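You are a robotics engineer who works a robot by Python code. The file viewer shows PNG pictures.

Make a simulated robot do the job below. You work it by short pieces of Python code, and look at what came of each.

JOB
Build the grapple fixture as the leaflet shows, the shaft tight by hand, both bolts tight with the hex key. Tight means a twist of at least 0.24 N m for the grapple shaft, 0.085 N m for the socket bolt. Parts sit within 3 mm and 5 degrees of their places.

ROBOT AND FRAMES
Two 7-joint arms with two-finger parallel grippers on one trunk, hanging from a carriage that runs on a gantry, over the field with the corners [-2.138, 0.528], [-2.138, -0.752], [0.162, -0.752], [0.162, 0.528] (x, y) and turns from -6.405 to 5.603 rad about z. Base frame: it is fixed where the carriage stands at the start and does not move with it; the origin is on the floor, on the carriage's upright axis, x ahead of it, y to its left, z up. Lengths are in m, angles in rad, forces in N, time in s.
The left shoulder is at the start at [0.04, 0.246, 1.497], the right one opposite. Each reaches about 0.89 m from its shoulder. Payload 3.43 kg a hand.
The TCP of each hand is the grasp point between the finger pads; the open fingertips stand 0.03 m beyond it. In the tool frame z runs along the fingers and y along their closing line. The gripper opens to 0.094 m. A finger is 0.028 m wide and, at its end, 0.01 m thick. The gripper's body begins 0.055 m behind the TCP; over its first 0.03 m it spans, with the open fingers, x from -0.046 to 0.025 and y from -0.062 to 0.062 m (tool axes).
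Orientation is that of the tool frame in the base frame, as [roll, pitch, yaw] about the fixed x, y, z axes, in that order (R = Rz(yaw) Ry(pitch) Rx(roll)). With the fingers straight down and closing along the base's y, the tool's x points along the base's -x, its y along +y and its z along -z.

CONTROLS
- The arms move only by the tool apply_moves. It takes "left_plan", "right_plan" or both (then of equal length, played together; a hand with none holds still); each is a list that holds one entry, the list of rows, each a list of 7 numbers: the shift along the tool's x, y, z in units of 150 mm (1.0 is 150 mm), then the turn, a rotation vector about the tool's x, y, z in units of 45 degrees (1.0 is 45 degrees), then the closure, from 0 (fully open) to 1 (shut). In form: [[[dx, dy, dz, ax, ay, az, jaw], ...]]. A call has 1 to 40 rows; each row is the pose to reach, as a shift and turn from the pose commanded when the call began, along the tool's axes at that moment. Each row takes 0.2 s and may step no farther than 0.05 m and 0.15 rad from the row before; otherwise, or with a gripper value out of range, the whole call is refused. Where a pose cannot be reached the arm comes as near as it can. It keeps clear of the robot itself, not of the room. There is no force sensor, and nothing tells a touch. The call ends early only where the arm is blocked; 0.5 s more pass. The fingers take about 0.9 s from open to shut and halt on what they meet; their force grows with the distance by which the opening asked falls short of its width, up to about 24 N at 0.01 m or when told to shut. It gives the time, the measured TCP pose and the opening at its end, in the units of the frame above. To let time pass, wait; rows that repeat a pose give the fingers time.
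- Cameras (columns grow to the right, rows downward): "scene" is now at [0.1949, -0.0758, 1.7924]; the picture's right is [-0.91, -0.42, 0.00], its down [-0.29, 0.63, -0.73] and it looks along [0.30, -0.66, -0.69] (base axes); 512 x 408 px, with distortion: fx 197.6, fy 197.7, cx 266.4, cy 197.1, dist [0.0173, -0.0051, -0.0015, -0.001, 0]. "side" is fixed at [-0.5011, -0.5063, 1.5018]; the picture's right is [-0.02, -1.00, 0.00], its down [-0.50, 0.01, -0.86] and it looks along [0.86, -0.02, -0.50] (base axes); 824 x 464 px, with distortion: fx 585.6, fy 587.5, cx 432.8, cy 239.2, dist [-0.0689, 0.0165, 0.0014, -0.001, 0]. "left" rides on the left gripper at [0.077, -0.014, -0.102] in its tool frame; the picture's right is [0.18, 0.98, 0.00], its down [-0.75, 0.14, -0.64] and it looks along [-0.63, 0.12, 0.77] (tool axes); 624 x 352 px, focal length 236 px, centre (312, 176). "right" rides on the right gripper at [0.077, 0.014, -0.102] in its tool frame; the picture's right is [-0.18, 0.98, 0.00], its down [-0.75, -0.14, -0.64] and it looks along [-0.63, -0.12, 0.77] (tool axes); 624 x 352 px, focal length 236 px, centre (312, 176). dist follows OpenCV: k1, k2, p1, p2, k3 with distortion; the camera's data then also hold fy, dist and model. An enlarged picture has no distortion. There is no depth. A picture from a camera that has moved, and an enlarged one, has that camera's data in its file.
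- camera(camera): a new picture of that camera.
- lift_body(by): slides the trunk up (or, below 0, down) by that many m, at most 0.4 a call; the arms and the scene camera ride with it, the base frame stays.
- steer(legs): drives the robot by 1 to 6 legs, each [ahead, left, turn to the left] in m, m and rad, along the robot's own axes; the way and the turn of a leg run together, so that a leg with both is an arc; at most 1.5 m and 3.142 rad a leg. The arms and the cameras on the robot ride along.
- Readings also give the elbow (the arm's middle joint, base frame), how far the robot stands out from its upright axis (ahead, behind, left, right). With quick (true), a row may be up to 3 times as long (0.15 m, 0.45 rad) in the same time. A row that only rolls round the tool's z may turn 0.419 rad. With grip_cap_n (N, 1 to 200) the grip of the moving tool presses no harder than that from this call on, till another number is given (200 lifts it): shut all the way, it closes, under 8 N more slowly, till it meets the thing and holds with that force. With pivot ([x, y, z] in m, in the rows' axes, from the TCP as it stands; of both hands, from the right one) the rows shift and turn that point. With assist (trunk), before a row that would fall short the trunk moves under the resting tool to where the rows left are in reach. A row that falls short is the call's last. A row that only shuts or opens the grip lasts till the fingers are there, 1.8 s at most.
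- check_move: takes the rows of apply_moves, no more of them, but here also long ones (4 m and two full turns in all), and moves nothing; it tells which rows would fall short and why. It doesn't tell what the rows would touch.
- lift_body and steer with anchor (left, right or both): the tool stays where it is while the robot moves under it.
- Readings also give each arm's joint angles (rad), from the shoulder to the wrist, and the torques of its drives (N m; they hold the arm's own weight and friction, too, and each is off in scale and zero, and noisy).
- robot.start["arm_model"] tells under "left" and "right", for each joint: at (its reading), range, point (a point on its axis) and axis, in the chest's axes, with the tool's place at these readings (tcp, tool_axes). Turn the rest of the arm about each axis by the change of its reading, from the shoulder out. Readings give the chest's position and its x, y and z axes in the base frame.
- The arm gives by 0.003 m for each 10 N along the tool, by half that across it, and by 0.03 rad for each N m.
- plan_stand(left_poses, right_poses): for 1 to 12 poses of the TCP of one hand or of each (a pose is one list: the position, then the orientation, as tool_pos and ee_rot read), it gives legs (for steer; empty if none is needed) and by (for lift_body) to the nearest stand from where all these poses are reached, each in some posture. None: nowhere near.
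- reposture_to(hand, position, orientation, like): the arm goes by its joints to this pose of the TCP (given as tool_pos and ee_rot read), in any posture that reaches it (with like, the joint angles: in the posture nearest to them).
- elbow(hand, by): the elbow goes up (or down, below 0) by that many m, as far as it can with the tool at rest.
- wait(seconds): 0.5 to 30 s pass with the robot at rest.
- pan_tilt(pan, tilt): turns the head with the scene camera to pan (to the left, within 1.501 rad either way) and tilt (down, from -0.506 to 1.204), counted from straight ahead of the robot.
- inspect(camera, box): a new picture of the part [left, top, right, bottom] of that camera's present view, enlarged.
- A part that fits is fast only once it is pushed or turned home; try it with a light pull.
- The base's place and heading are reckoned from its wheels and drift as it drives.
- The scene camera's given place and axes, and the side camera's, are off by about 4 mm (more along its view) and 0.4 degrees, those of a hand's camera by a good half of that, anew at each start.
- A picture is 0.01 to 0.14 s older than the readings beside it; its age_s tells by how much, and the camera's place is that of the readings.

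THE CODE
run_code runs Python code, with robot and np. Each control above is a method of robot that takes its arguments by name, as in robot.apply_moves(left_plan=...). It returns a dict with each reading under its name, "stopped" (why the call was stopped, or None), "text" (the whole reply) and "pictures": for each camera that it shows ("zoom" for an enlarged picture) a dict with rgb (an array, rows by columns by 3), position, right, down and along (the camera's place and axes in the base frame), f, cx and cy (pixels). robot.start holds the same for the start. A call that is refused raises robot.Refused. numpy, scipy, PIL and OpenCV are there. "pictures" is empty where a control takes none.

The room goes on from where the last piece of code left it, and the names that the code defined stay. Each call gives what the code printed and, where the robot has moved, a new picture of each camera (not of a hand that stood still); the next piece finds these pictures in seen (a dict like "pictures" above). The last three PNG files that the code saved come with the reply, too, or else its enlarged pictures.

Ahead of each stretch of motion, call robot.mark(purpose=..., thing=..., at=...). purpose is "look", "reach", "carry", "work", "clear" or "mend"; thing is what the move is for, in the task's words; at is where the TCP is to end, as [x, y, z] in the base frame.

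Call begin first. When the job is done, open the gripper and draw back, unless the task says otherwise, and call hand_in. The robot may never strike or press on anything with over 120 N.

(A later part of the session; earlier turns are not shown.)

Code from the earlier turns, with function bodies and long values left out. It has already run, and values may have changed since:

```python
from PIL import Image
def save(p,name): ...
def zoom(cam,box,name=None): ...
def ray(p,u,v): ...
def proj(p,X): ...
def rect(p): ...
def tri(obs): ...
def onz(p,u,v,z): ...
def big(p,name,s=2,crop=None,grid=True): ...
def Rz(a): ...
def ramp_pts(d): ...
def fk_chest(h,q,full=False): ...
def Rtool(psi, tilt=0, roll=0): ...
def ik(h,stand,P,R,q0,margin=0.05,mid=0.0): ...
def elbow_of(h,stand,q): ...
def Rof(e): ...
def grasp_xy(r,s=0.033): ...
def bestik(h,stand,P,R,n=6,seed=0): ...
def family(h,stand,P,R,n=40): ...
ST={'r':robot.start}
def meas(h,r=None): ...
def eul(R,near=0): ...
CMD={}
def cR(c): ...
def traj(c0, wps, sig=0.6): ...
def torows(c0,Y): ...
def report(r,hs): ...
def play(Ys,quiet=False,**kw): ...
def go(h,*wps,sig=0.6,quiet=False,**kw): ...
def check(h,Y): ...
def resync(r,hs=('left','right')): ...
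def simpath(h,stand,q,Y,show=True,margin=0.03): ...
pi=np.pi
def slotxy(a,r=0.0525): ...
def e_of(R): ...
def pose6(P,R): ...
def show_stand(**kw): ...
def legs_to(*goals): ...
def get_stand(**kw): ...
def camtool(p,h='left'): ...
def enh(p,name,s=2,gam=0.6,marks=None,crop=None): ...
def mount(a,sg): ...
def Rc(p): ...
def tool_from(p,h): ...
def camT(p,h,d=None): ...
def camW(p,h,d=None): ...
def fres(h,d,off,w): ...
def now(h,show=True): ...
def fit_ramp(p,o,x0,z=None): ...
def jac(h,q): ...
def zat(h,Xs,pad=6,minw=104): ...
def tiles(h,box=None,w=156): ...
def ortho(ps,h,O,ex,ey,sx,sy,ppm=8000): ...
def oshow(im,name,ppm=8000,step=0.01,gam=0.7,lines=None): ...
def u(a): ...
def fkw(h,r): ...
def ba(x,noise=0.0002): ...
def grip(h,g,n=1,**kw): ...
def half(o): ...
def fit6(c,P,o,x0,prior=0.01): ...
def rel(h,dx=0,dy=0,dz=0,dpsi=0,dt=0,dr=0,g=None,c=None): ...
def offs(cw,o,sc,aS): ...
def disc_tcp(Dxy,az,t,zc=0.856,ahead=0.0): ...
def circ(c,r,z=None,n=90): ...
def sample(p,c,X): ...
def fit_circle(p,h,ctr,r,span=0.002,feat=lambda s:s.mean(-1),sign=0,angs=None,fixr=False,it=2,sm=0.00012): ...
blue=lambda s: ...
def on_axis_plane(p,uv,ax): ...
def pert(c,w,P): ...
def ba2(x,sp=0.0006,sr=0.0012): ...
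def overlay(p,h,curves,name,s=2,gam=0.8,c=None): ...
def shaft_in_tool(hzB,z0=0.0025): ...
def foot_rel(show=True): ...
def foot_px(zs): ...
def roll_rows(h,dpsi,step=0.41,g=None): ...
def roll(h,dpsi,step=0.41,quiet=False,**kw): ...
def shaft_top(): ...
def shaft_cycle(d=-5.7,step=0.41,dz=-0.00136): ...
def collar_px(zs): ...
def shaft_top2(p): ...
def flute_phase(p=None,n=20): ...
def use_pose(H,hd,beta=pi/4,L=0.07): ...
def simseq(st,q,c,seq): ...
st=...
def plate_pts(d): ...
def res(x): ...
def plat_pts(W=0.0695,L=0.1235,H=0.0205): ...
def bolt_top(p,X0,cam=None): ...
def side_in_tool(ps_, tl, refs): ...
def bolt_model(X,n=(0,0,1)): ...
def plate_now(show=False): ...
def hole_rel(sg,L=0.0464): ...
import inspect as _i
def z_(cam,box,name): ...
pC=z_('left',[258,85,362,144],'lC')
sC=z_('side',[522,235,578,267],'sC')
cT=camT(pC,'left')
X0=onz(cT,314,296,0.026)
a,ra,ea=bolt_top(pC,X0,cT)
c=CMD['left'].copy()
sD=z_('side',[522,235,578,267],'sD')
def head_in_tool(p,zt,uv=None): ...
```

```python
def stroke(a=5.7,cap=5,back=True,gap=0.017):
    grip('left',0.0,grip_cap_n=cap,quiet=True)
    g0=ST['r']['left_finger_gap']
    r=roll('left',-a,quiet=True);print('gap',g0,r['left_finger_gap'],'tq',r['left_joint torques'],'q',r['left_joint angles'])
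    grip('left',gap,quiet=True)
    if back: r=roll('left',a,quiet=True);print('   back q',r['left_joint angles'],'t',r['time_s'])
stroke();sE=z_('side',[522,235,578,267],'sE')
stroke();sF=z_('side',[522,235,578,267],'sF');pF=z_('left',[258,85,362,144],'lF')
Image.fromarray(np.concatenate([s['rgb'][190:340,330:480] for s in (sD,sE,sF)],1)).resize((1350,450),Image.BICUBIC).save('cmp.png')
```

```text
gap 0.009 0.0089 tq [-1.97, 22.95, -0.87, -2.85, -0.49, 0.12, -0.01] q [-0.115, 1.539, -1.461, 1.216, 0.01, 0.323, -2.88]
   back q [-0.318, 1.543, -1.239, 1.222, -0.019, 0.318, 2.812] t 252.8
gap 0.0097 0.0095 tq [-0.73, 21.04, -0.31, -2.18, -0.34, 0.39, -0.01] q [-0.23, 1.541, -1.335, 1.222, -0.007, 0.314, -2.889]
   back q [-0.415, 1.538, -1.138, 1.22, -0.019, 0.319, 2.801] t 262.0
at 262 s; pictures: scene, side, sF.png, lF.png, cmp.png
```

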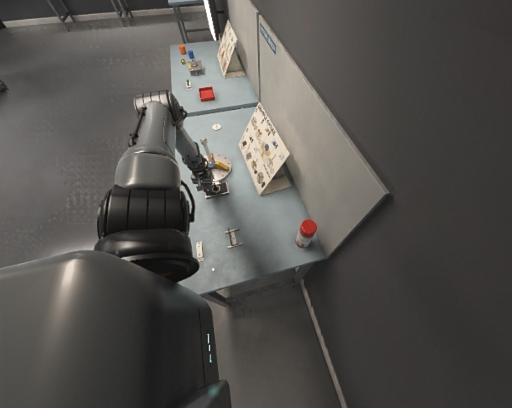

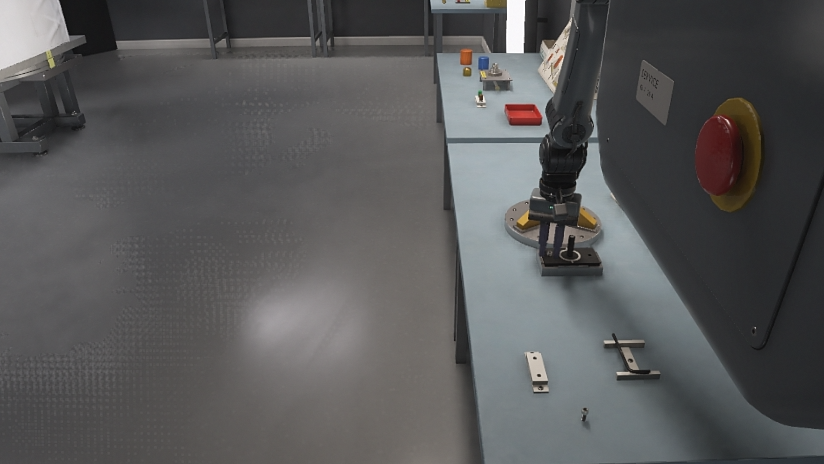

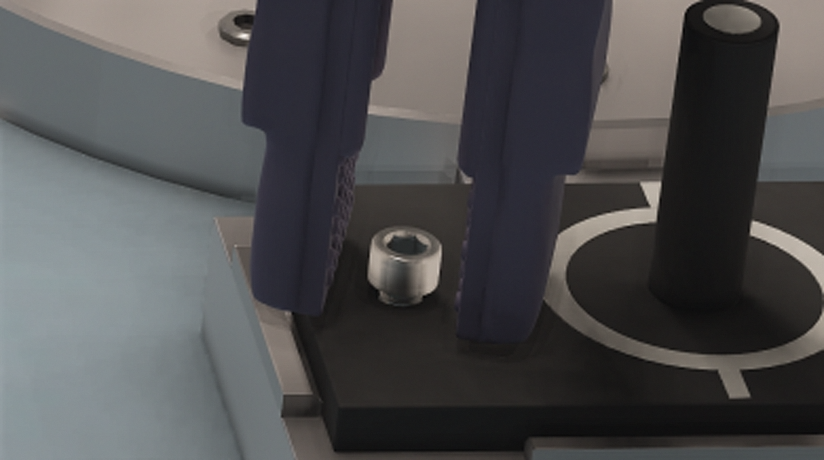

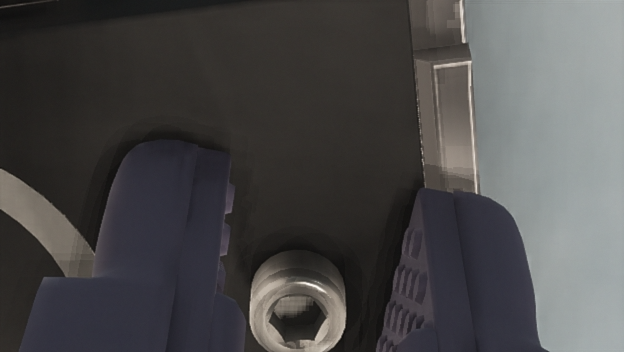

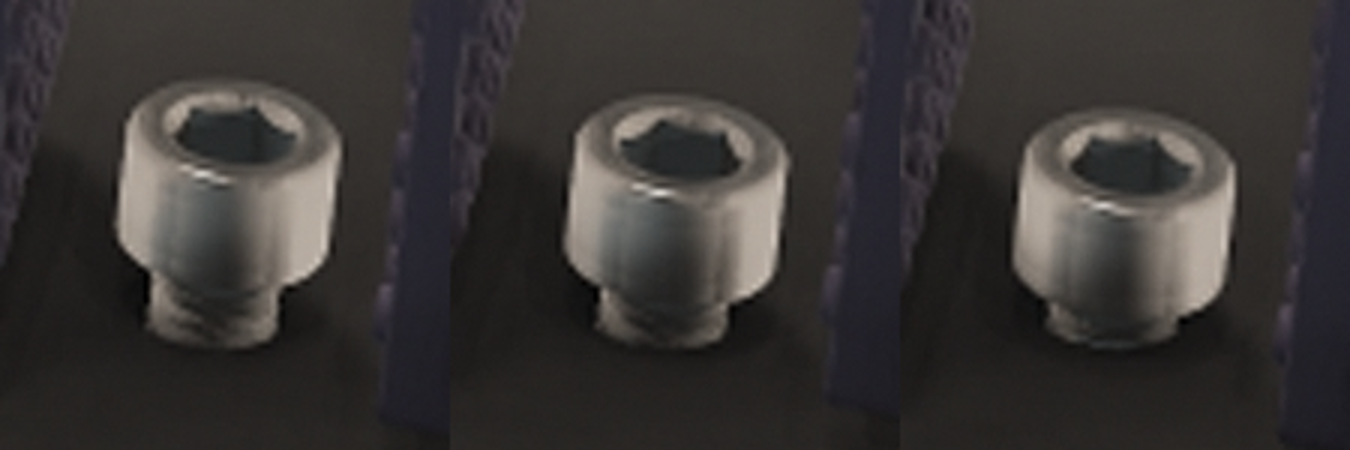

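```python
stroke();sG=z_('side',[522,235,578,267],'sG')
stroke();sH=z_('side',[522,235,578,267],'sH');pH=z_('left',[258,85,362,144],'lH')
Image.fromarray(np.concatenate([s['rgb'][190:340,330:480] for s in (sF,sG,sH)],1)).resize((1350,450),Image.BICUBIC).save('cmp.png')
```

```text
gap 0.0093 0.0089 tq [-1.32, 24.08, 1.05, -3.43, 0.07, -0.05, 0.07] q [-0.284, 1.536, -1.271, 1.216, -0.023, 0.319, -2.894]
   back q [-0.468, 1.539, -1.091, 1.227, -0.01, 0.314, 2.806] t 272.1
gap 0.0092 0.0092 tq [-1.03, 20.95, -0.99, -4.19, -0.54, 0.2, 0.03] q [-0.33, 1.538, -1.234, 1.22, -0.005, 0.321, -2.892]
   back q [-0.494, 1.538, -1.059, 1.22, -0.021, 0.318, 2.8] t 281.1
at 281 s; pictures: scene, side, sH.png, lH.png, cmp.png
```

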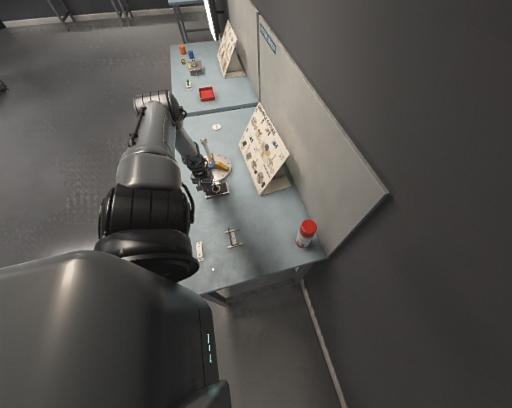

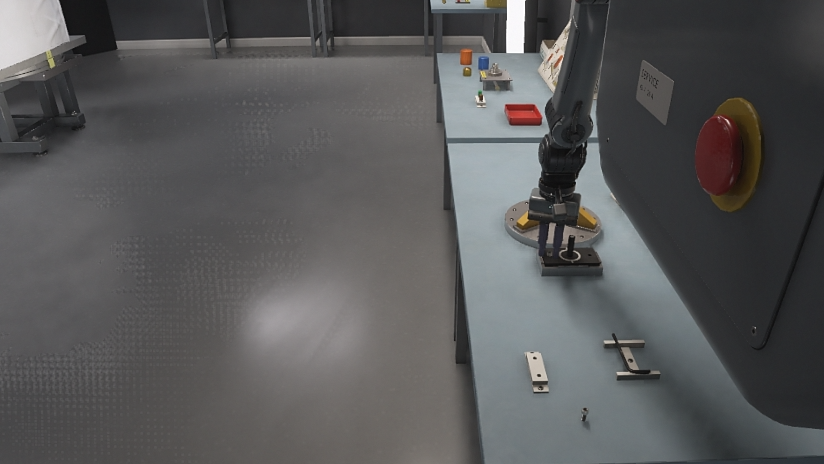

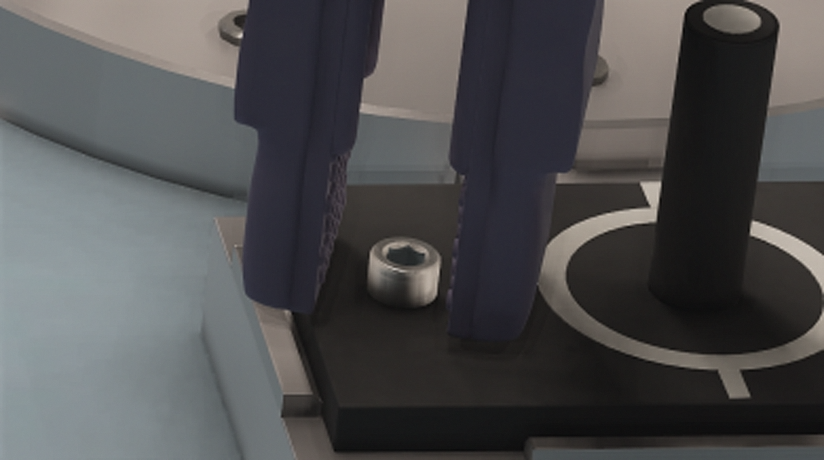

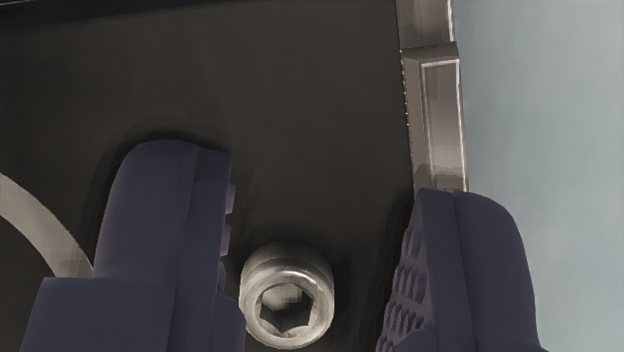

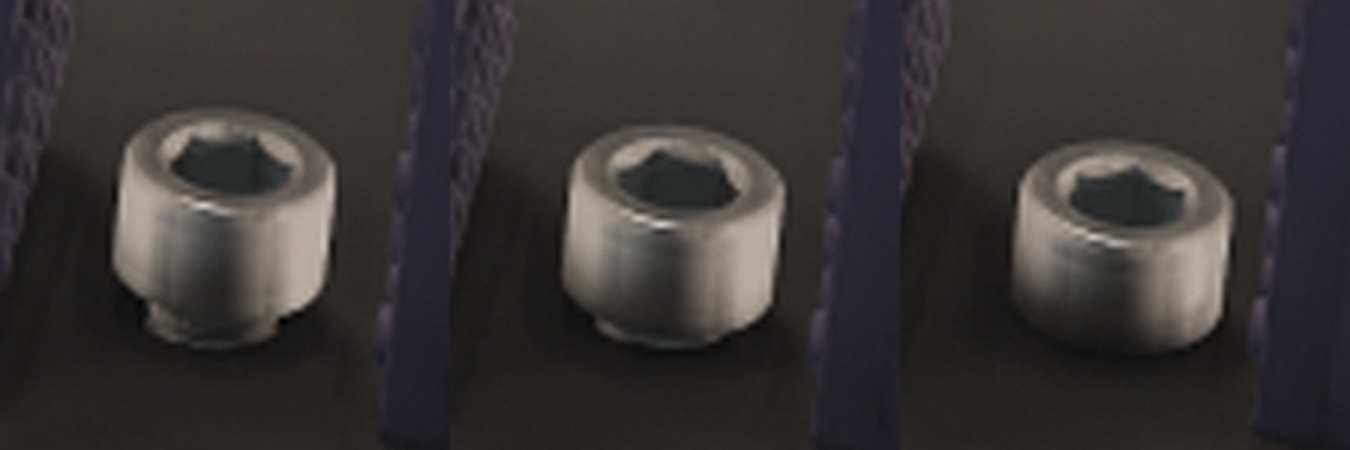

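```python
grip('left',0.0,grip_cap_n=3,quiet=True);print(ST['r']['left_finger_gap'])
pI=z_('left',[280,110,332,144],'lI')
r=roll('left',-5.6)
pJ=z_('left',[280,110,332,144],'lJ');sJ=z_('side',[522,235,578,267],'sJ')
Image.fromarray(np.concatenate([pI['rgb'],pJ['rgb']],1)).save('cmp.png')
```

```text
0.0084
left P [ 0.502  -0.7641  0.9105] eul [0.3596 0.009  0.0006] err mm [-0.6  0.2  0.3] gap 0.0088
   q [-0.349, 1.541, -1.208, 1.227, -0.019, 0.307, -2.798] tq [-0.73, 20.4, 0.6, -2.48, -0.3, 0.19, 0.1] elbow [0.3608, -0.764, 1.4332]
   t 286.6 chest [-0.2258, -0.7271, 1.4731] stopped None
at 287 s; pictures: scene, left, side, lJ.png, sJ.png, cmp.png
```

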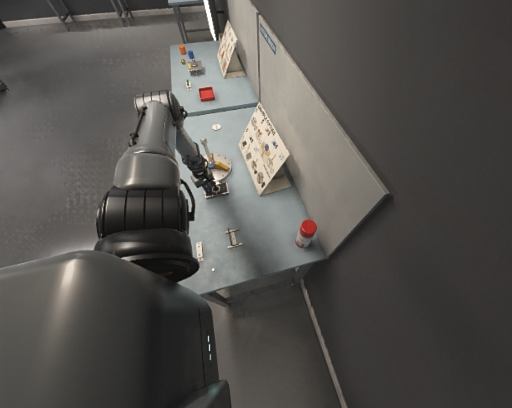

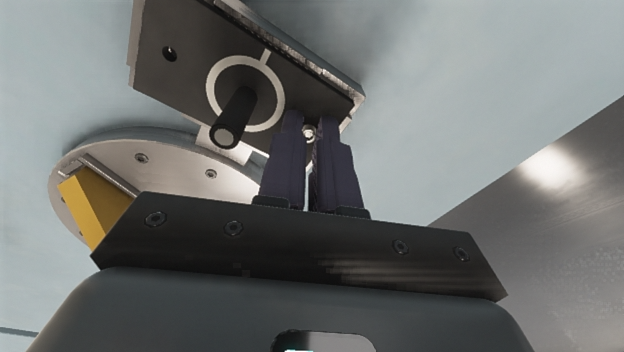

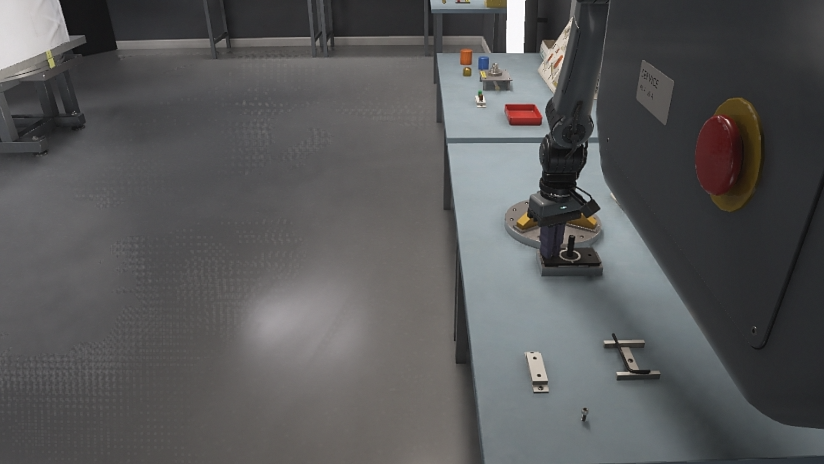

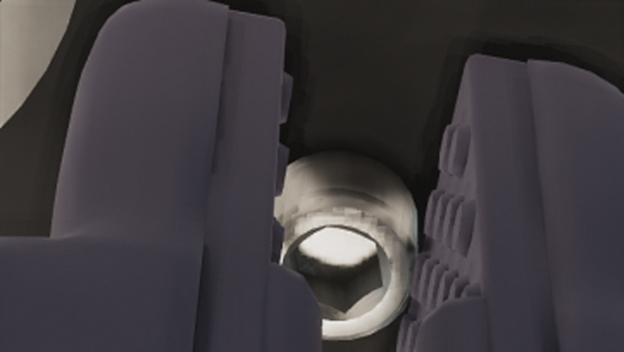

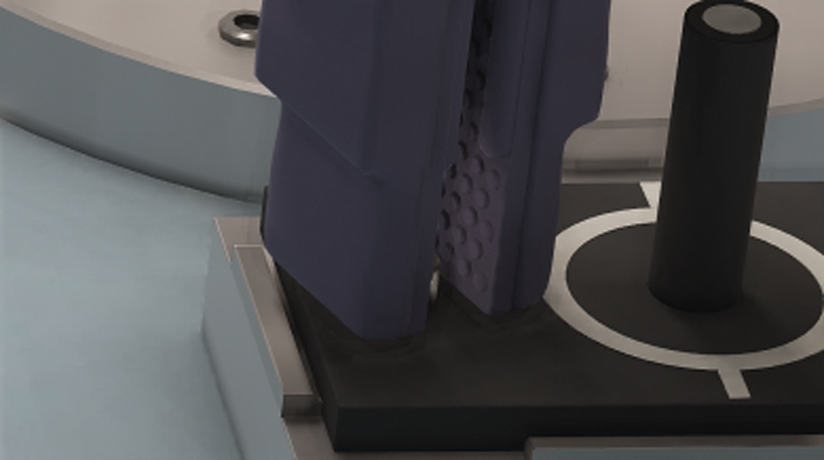

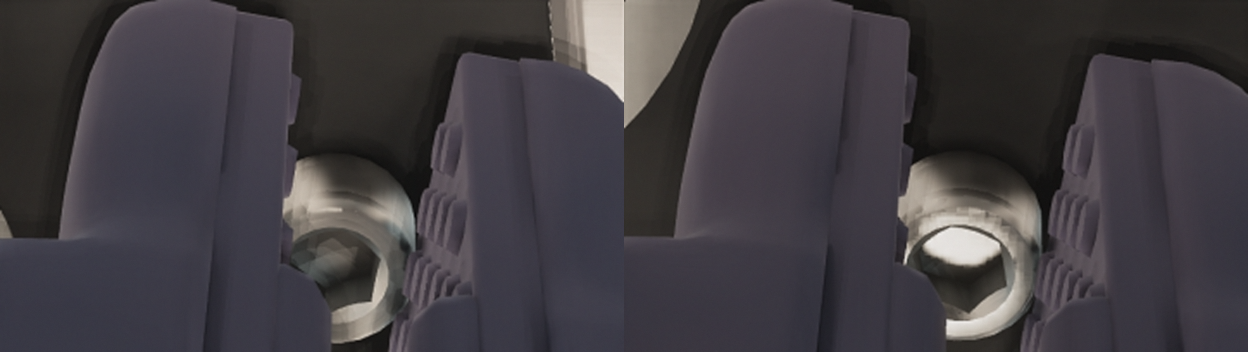

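```python
grip('left',0.022,quiet=True)
pK=z_('left',[280,110,332,144],'lK');sK=z_('side',[522,235,578,267],'sK')
Image.fromarray(np.concatenate([s['rgb'][190:340,330:480] for s in (sG,sH,sK)],1)).resize((1350,450),Image.BICUBIC).save('cmp.png')
```

```text
at 287 s; pictures: scene, left, side, lK.png, sK.png, cmp.png
```

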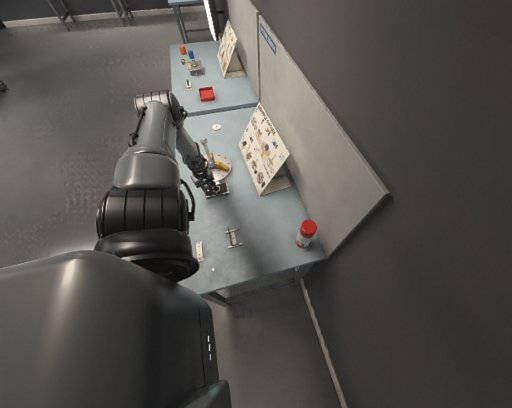

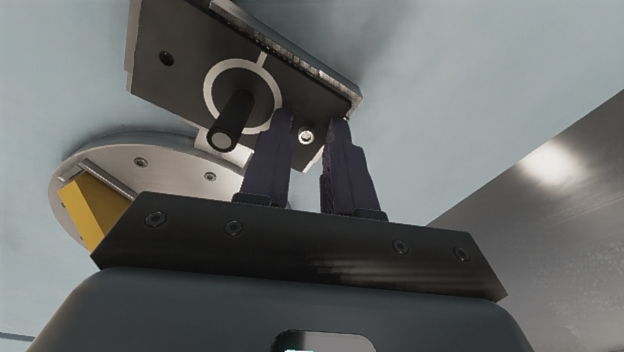

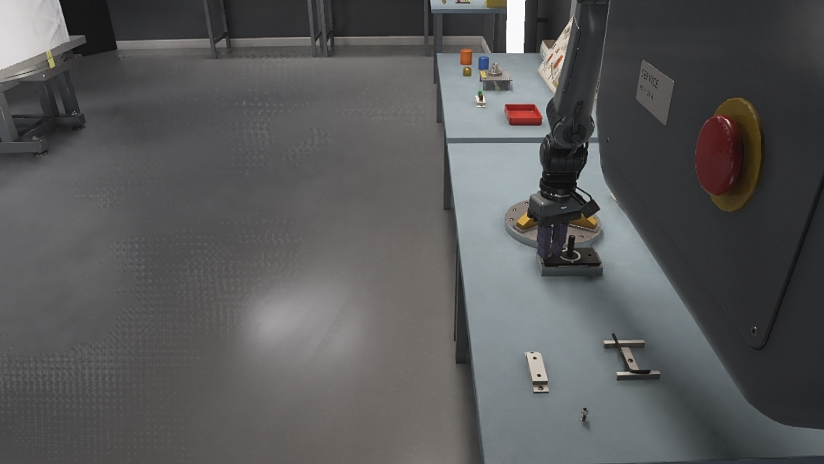

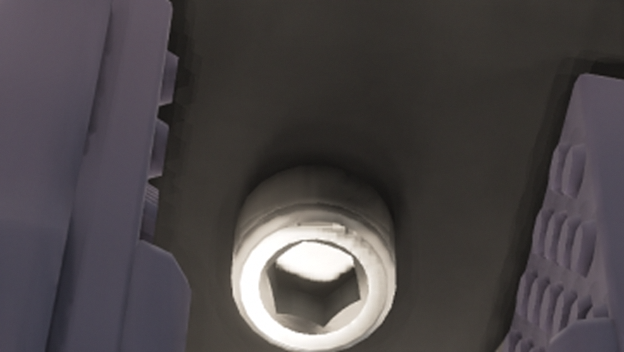

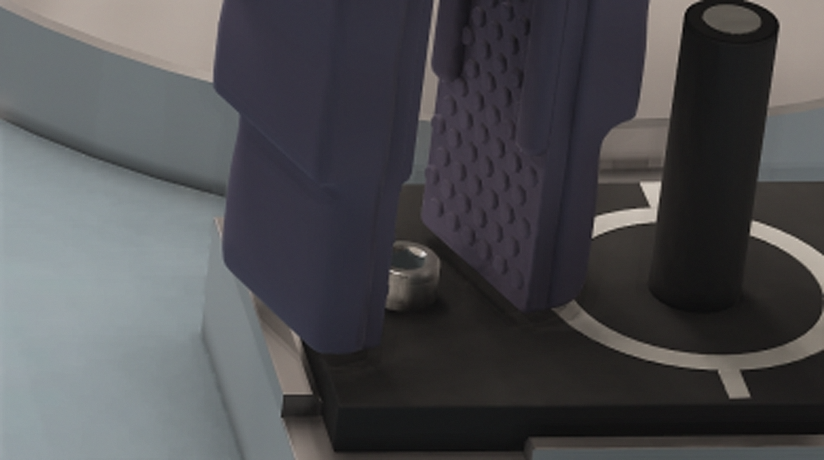

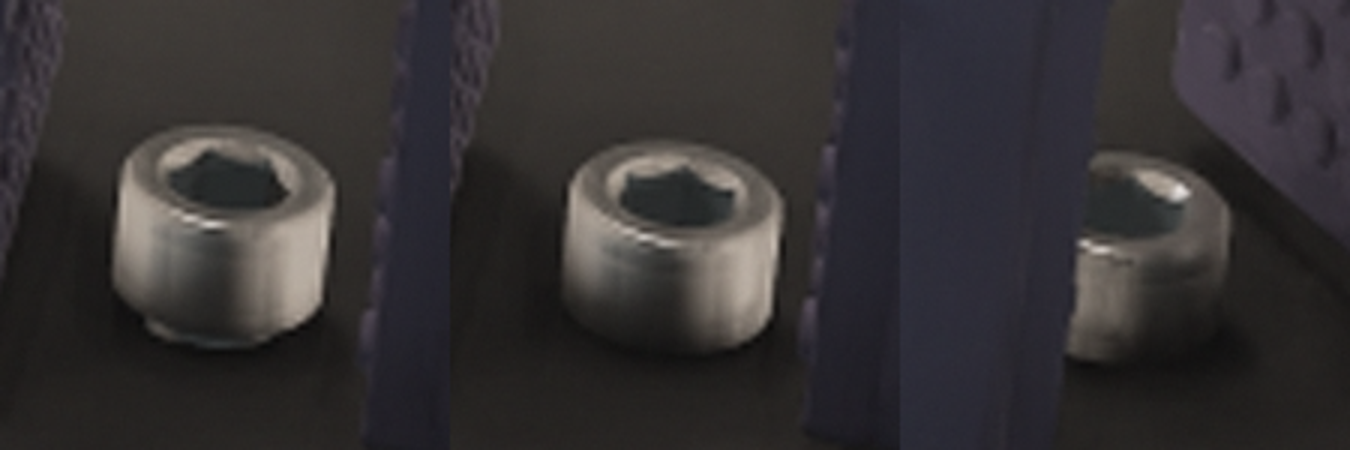

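```python
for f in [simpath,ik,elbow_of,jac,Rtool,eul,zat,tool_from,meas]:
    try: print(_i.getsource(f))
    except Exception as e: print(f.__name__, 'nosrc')
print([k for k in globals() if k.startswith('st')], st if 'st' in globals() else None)
sb=z_('side',[557,399,613,431],'sb2')
pK2=zat('left',circ([0.5032,-0.7643,0.8835],0.012)); save(pK2,'k2.png')
```

```text
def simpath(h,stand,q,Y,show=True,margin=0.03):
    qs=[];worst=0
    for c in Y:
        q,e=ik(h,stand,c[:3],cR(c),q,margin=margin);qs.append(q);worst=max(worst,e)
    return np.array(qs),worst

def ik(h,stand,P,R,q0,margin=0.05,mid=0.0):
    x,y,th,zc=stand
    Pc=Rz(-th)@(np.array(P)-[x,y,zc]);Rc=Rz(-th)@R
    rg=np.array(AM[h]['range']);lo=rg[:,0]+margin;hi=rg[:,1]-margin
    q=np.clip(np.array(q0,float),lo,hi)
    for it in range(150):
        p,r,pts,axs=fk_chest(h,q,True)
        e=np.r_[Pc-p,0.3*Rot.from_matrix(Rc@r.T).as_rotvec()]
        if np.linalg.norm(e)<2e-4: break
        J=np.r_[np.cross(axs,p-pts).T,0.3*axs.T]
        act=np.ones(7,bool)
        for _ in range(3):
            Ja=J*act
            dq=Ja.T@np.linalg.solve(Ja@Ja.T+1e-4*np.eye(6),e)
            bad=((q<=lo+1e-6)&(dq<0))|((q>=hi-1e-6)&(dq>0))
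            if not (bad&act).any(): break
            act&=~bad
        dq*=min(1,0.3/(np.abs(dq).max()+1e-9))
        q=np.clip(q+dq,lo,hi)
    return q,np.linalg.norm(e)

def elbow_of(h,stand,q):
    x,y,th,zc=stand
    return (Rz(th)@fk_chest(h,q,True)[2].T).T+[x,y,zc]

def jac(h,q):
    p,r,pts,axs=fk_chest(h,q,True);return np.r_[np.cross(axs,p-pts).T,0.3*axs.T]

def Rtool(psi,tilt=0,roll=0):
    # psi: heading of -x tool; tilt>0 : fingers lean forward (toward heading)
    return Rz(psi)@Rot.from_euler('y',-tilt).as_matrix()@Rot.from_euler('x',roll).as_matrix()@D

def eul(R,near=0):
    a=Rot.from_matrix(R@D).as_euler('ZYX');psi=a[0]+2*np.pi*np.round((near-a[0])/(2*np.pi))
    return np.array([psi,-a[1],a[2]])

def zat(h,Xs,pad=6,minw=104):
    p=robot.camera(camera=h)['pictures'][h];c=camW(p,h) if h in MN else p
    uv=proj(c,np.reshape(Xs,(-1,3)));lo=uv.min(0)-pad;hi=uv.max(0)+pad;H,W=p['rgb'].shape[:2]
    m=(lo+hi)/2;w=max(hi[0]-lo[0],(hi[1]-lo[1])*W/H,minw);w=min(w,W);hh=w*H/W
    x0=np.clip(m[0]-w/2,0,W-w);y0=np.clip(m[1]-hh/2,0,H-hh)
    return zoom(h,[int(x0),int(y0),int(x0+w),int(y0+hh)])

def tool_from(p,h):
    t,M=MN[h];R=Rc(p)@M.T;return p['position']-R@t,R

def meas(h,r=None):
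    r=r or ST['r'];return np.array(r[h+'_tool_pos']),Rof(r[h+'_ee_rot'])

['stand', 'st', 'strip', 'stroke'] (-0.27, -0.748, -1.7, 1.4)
at 287 s; pictures: sb2.png, k2.png
```

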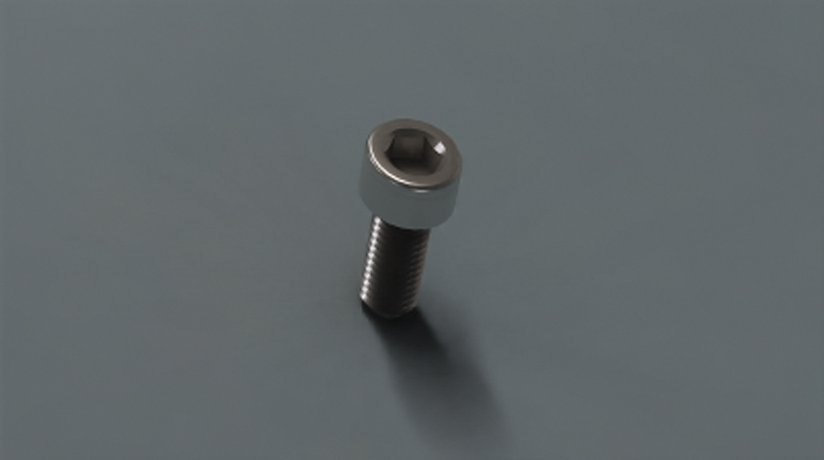

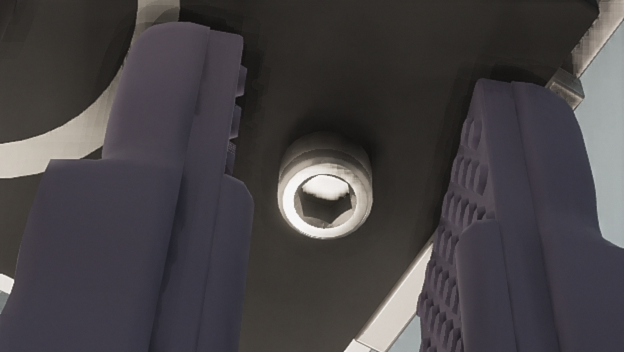

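```python
def hexpts(ctr,ph,af=0.005,n=8):
    R=af/np.sqrt(3);V=[np.r_[R*np.cos(ph+k*pi/3),R*np.sin(ph+k*pi/3),0] for k in range(7)]
    return np.array(ctr)+np.concatenate([np.linspace(V[k],V[k+1],n,endpoint=False) for k in range(6)])
def topview(p,c,ctr,w=0.007,n=560,gam=0.8):
    t=np.linspace(-w,w,n);X=np.zeros((n,n,3))+ctr;X[...,0]+=t[None,:];X[...,1]-=t[:,None]
    return np.clip(255*(sample(p,c,X)/255.)**gam,0,255).astype(np.uint8)
cK=camW(pK2,'left');X0=onz(cK,325,199,0.8835);print(X0)
Image.fromarray(topview(pK2,cK,X0)).save('top1.png')
st=(-0.226,-0.727,-1.574,1.473)
q=np.array(ST['r']['left_joint angles']);c=CMD['left'].copy();print(q,c)
B2=np.array([0.092,-0.740])
q1,c1=simseq(st,q,c,[('up',rel('left',dz=0.06)),('mid',[0.14,-0.745,0.975,2.6,0,0,0.035]),('hov',[*B2,0.925,2.76,0,0,0.035]),('pick',[*B2,0.896,2.76,0,0,0.035]),('up',[*B2,0.93,2.8,0,0,0]),('mid',[0.2,-0.78,0.985,3.6,0,0,0]),('H2',[0.503,-0.8486,0.985,5.95,0,0,0]),('in',[0.503,-0.8486,0.912,5.95,0,0,0])])
```

```text
[ 0.5044 -0.7627  0.8835]
[-0.347  1.539 -1.208  1.223 -0.024  0.318 -2.801] [ 0.5026 -0.7643  0.9102  0.3632  0.0016 -0.0013  0.022 ]
    up [-0.41  1.73 -1.28  1.4   0.13  0.31 -2.69] 0.0001 [ 0.36 -0.79  1.49] 0.16
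    mid [-0.23  1.6  -1.45  2.34  0.16 -0.73 -0.64] 0.0 [ 0.36 -0.77  1.45] -0.01
    hov [-0.23  1.36 -1.45  2.22  0.17 -0.85 -0.53] 0.0001 [ 0.34 -0.75  1.37] 0.1
    pick [-0.22  1.29 -1.44  2.13  0.14 -0.83 -0.52] 0.0 [ 0.34 -0.75  1.35] 0.14
    up [-0.23  1.37 -1.45  2.24  0.17 -0.86 -0.49] 0.0002 [ 0.35 -0.75  1.38] 0.09
    mid [-0.18  1.75 -1.37  2.28 -0.03 -0.54  0.51] 0.0 [ 0.36 -0.78  1.5 ] 0.06
    H2 [ 0.1   1.73 -1.38  1.4  -0.3   0.32  2.75] 0.0 [ 0.36 -0.77  1.5 ] 0.16
    in [ 0.09  1.51 -1.37  1.18 -0.3   0.32  2.7 ] 0.0001 [ 0.36 -0.78  1.42] 0.07
at 287 s; pictures: top1.png
```

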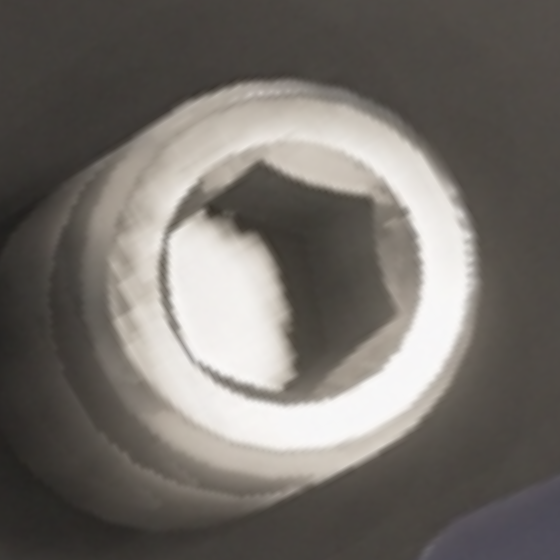

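```python
PH1=np.radians(41.3)
robot.mark(purpose='clear',thing='first socket bolt',at=[0.50,-0.762,0.96])
robot.mark(purpose='reach',thing='second socket bolt',at=[0.092,-0.740,0.896])
go('left',(rel('left',dz=0.012),0.008),(rel('left',dx=-0.008,dy=0.004,dz=0.05,dpsi=0.1),0.016),([0.14,-0.743,0.975,2.5,0,0,0.035],0.035,0.14),([0.095,-0.740,0.955,2.76,0,0,0.035],0.02),([*B2,0.925,2.76,0,0,0.035],0.009))
tl=now('left');pb=zat('left',circ([*B2,0.8725],0.012));save(pb,'pb.png');sb=z_('side',[550,385,626,431],'sb2')
```

```text
left P [ 0.0916 -0.7399  0.9252] eul [ 2.7556 -0.001  -0.0026] err mm [-0.4  0.1  0.2] gap 0.0345
   q [-0.178, 1.36, -1.497, 2.227, 0.161, -0.859, -0.522] tq [-1.98, 10.64, 0.12, 5.54, -0.04, -0.07, 0.13] elbow [0.3452, -0.752, 1.3743]
   t 293.6 chest [-0.2263, -0.7261, 1.4726] stopped None
left cam-TCP [ 0.0917 -0.7396  0.9261] [ 2.7569 -0.0017 -0.0019] minus cmd mm [-0.26  0.4   1.14] mrad [-3.1 -1.7 -1.9]
at 294 s; pictures: scene, left, side, pb.png, sb2.png
```

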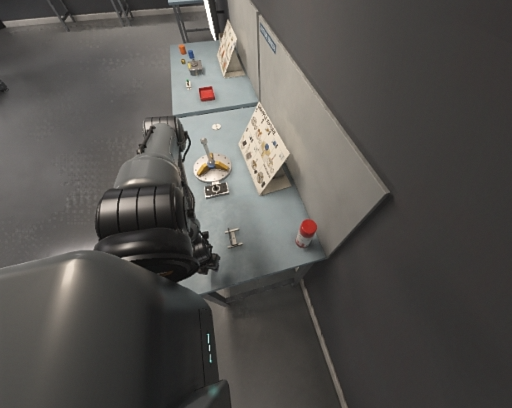

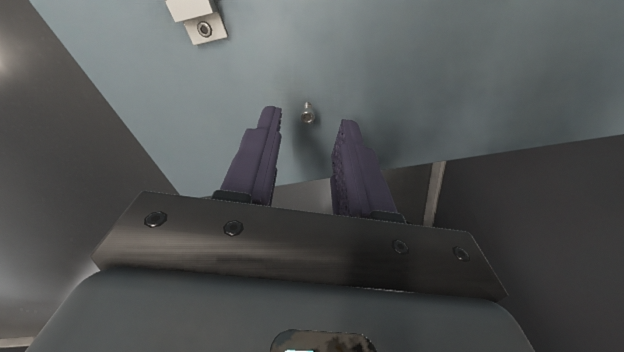

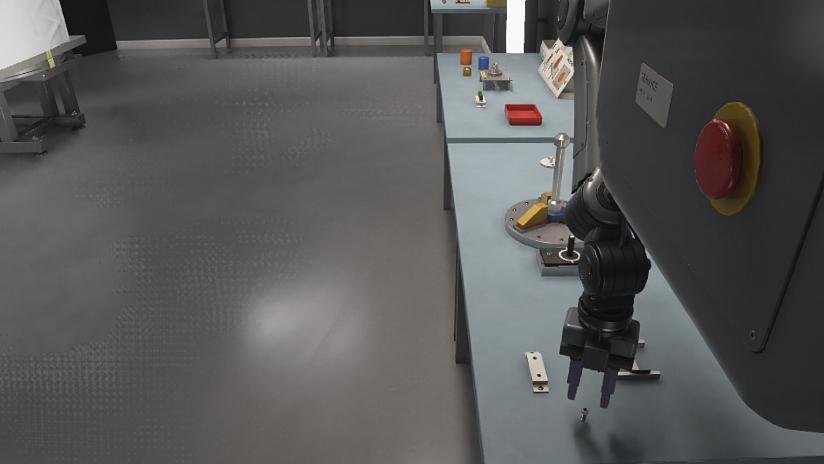

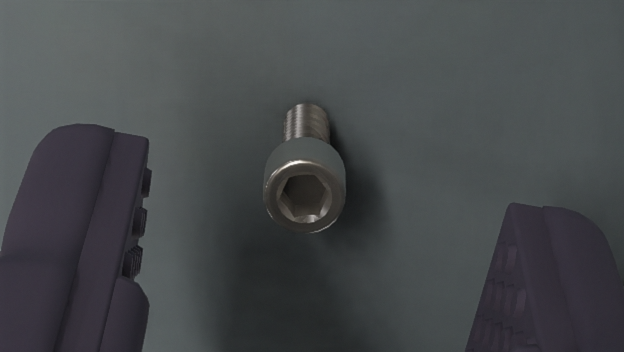

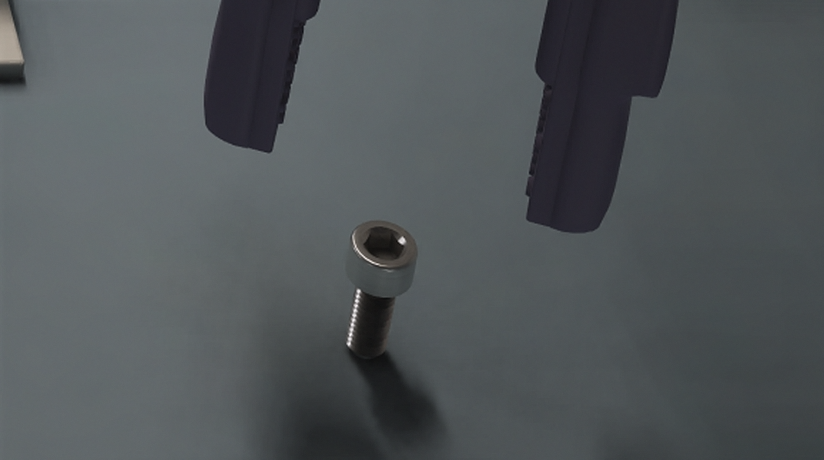

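```python
cb=camW(pb,'left');X0=onz(cb,305,197,0.8725);a,ra,ea=bolt_top(pb,X0);print(X0,a,ra,ea)
tl=np.r_[tool_from(pb,'left')[0]];print(tl, a-tl)
overlay(pb,'left',bolt_model(a,(0,0,-1)),'ov.png')
print(onz(sb,384,243,0.8725))
```

```text
[ 0.0904 -0.7386  0.8725] [ 0.0901 -0.7385  0.8725] 0.003162004517429769 6.337990586765358e-05
[ 0.0917 -0.7396  0.9261] [-0.0016  0.0012 -0.0536]
[ 0.0897 -0.7355  0.8725]
at 294 s; pictures: ov.png
```

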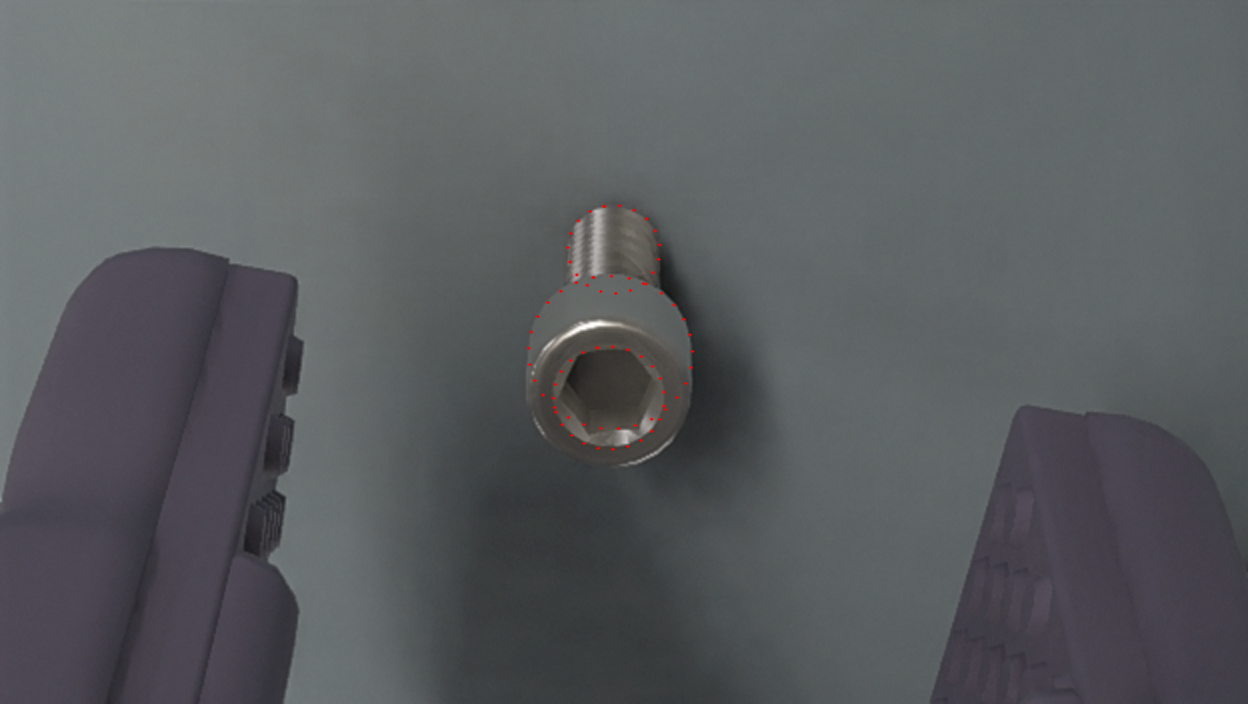

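```python
go('left',([0.0904,-0.7388,0.912,2.76,0,0,0.026],0.008),([0.0904,-0.7388,0.8955,2.76,0,0,0.02],0.005))
pb=z_('left',[258,95,362,154],'pb');sb=z_('side',[557,399,613,431],'sb2');tl=now('left')
```

```text
left P [ 0.0899 -0.7377  0.8959] eul [ 2.7556 -0.001  -0.0006] err mm [-0.5  1.1  0.4] gap 0.0215
   q [-0.175, 1.288, -1.491, 2.129, 0.147, -0.833, -0.515] tq [-2.39, 11.53, -0.04, 6.01, 0.03, 0.15, -0.01] elbow [0.3367, -0.7467, 1.35]
   t 295.4 chest [-0.2262, -0.7261, 1.4726] stopped None
left cam-TCP [ 0.09   -0.7376  0.8954] [ 2.7573  0.0002 -0.0004] minus cmd mm [-0.4   1.19 -0.09] mrad [-2.7  0.2 -0.4]
at 295 s; pictures: scene, left, side, pb.png, sb2.png
```

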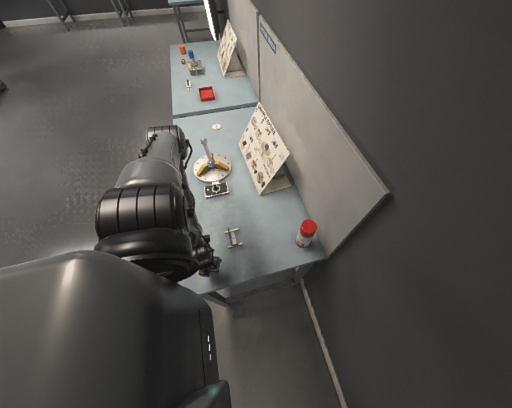

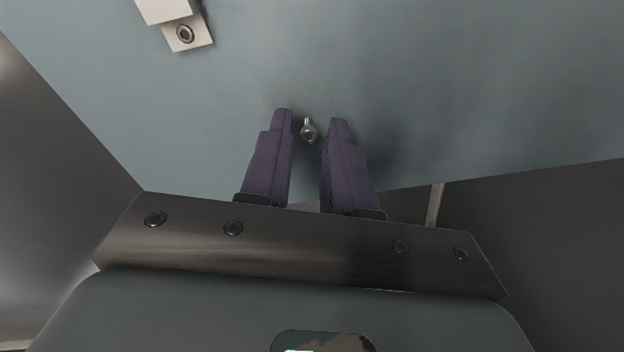

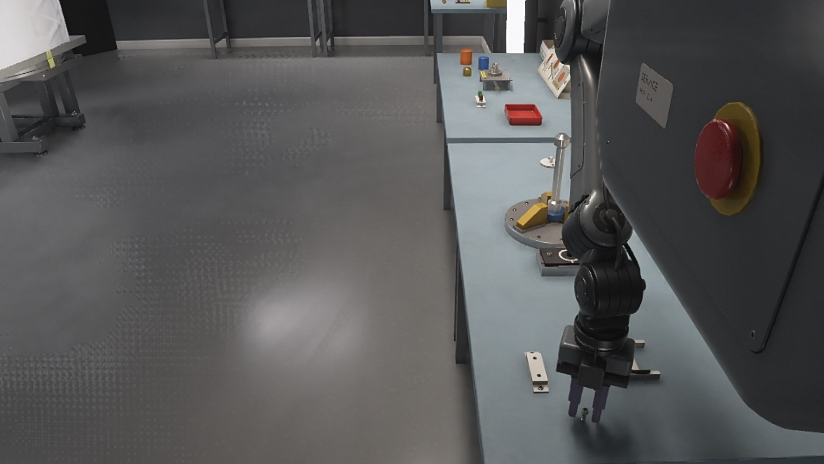

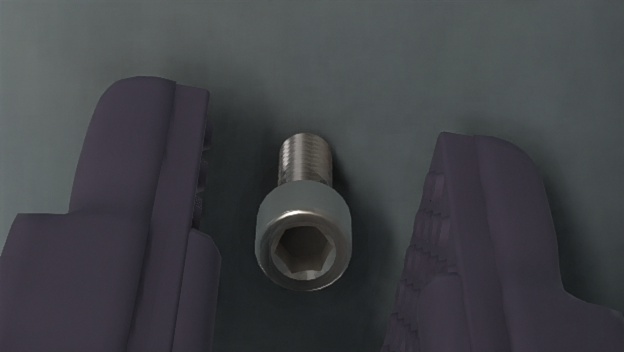

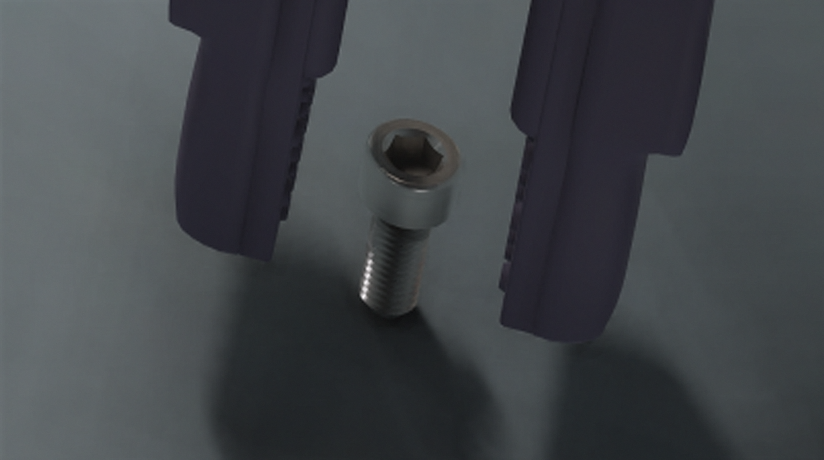

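```python
cT=camT(pb,'left');a,ra,ea=bolt_top(pb,onz(cT,303,252,0.0235),cT);print(a,ra,ea)
grip('left',0.0,grip_cap_n=6)
pb2=z_('left',[258,95,362,154],'pb2');sb2=z_('side',[557,399,613,431],'sb3')
```

```text
[0.0005 0.0001 0.0235] 0.0031874579810716864 4.6036566781523574e-05
left P [ 0.0898 -0.7376  0.8959] eul [ 2.7556 -0.001  -0.0006] err mm [-0.6  1.2  0.4] gap 0.0091
   q [-0.176, 1.288, -1.492, 2.129, 0.147, -0.833, -0.515] tq [-1.53, 10.77, -1.07, 6.14, 0.03, 0.0, 0.04] elbow [0.3367, -0.7467, 1.35]
   t 296.6 chest [-0.2263, -0.7261, 1.4726] stopped None
at 297 s; pictures: scene, left, side, pb2.png, sb3.png
```

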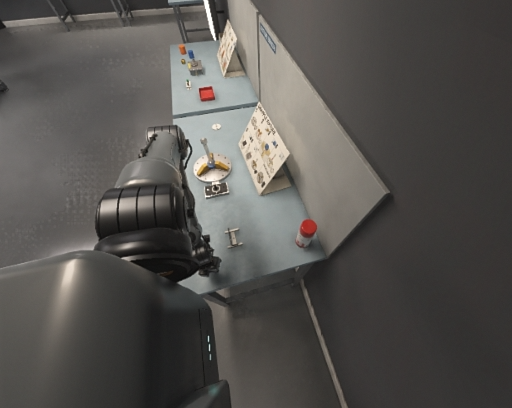

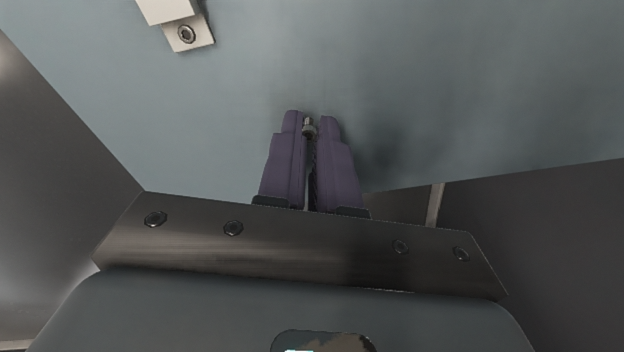

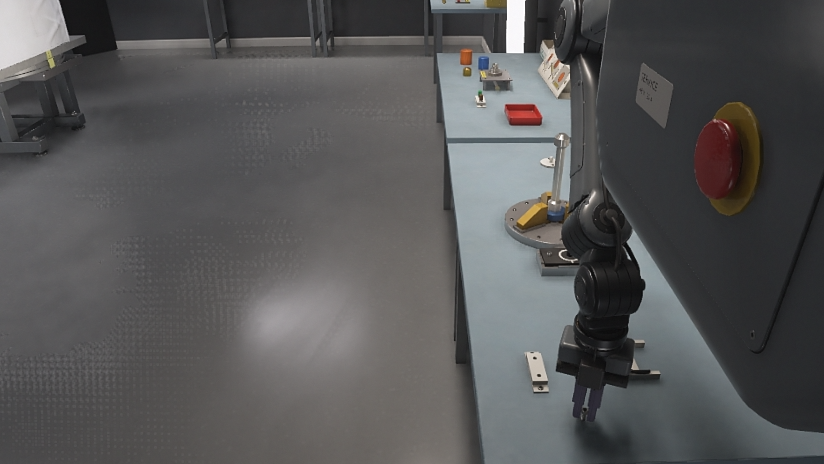

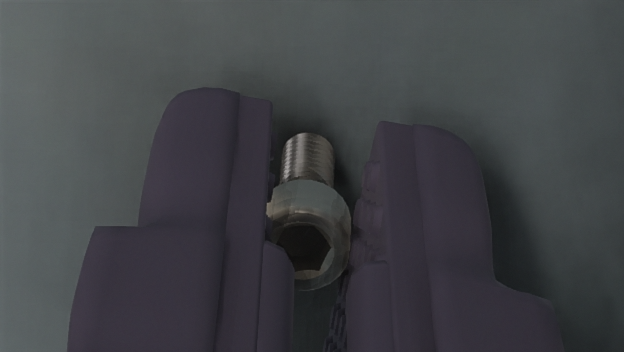

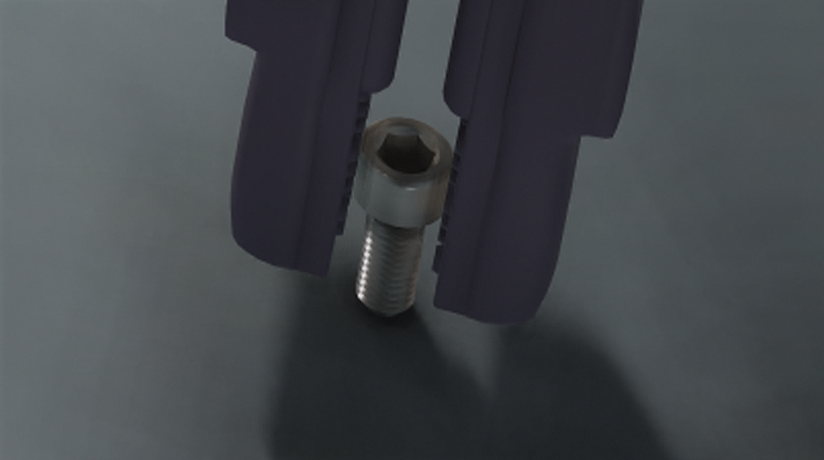

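```python
robot.mark(purpose='carry',thing='second socket bolt',at=[0.503,-0.8486,0.913])
go('left',(rel('left',dz=0.025),0.012),([0.13,-0.757,0.965,3.05,0,0,0],0.025,0.14),([0.47,-0.85,0.975,5.75,0,0,0],0.03,0.14),([0.502,-0.849,0.957,5.95,0,0,0],0.014),([0.503,-0.8486,0.9295,5.95,0,0,0],0.008))
hole_rel(-1,0.0455)
pb3=z_('left',[258,85,362,144],'pb3');sb3=z_('side',[564,237,620,269],'sb3')
```

```text
left P [ 0.502  -0.8481  0.9277] eul [ 5.9536 -0.      0.0006] err mm [-1.   0.5 -1.8] gap 0.009
   q [0.103, 1.559, -1.377, 1.23, -0.312, 0.312, 2.71] tq [1.94, 21.99, 2.28, -3.05, -0.01, -0.05, 0.03] elbow [0.3588, -0.7771, 1.4396]
   t 303.5 chest [-0.2263, -0.7261, 1.4726] stopped None
tip - hole mm [-0.01  0.04  5.07] ring [ 0.504  -0.8063  0.8767]
at 303 s; pictures: scene, left, side, pb3.png, sb3.png
```

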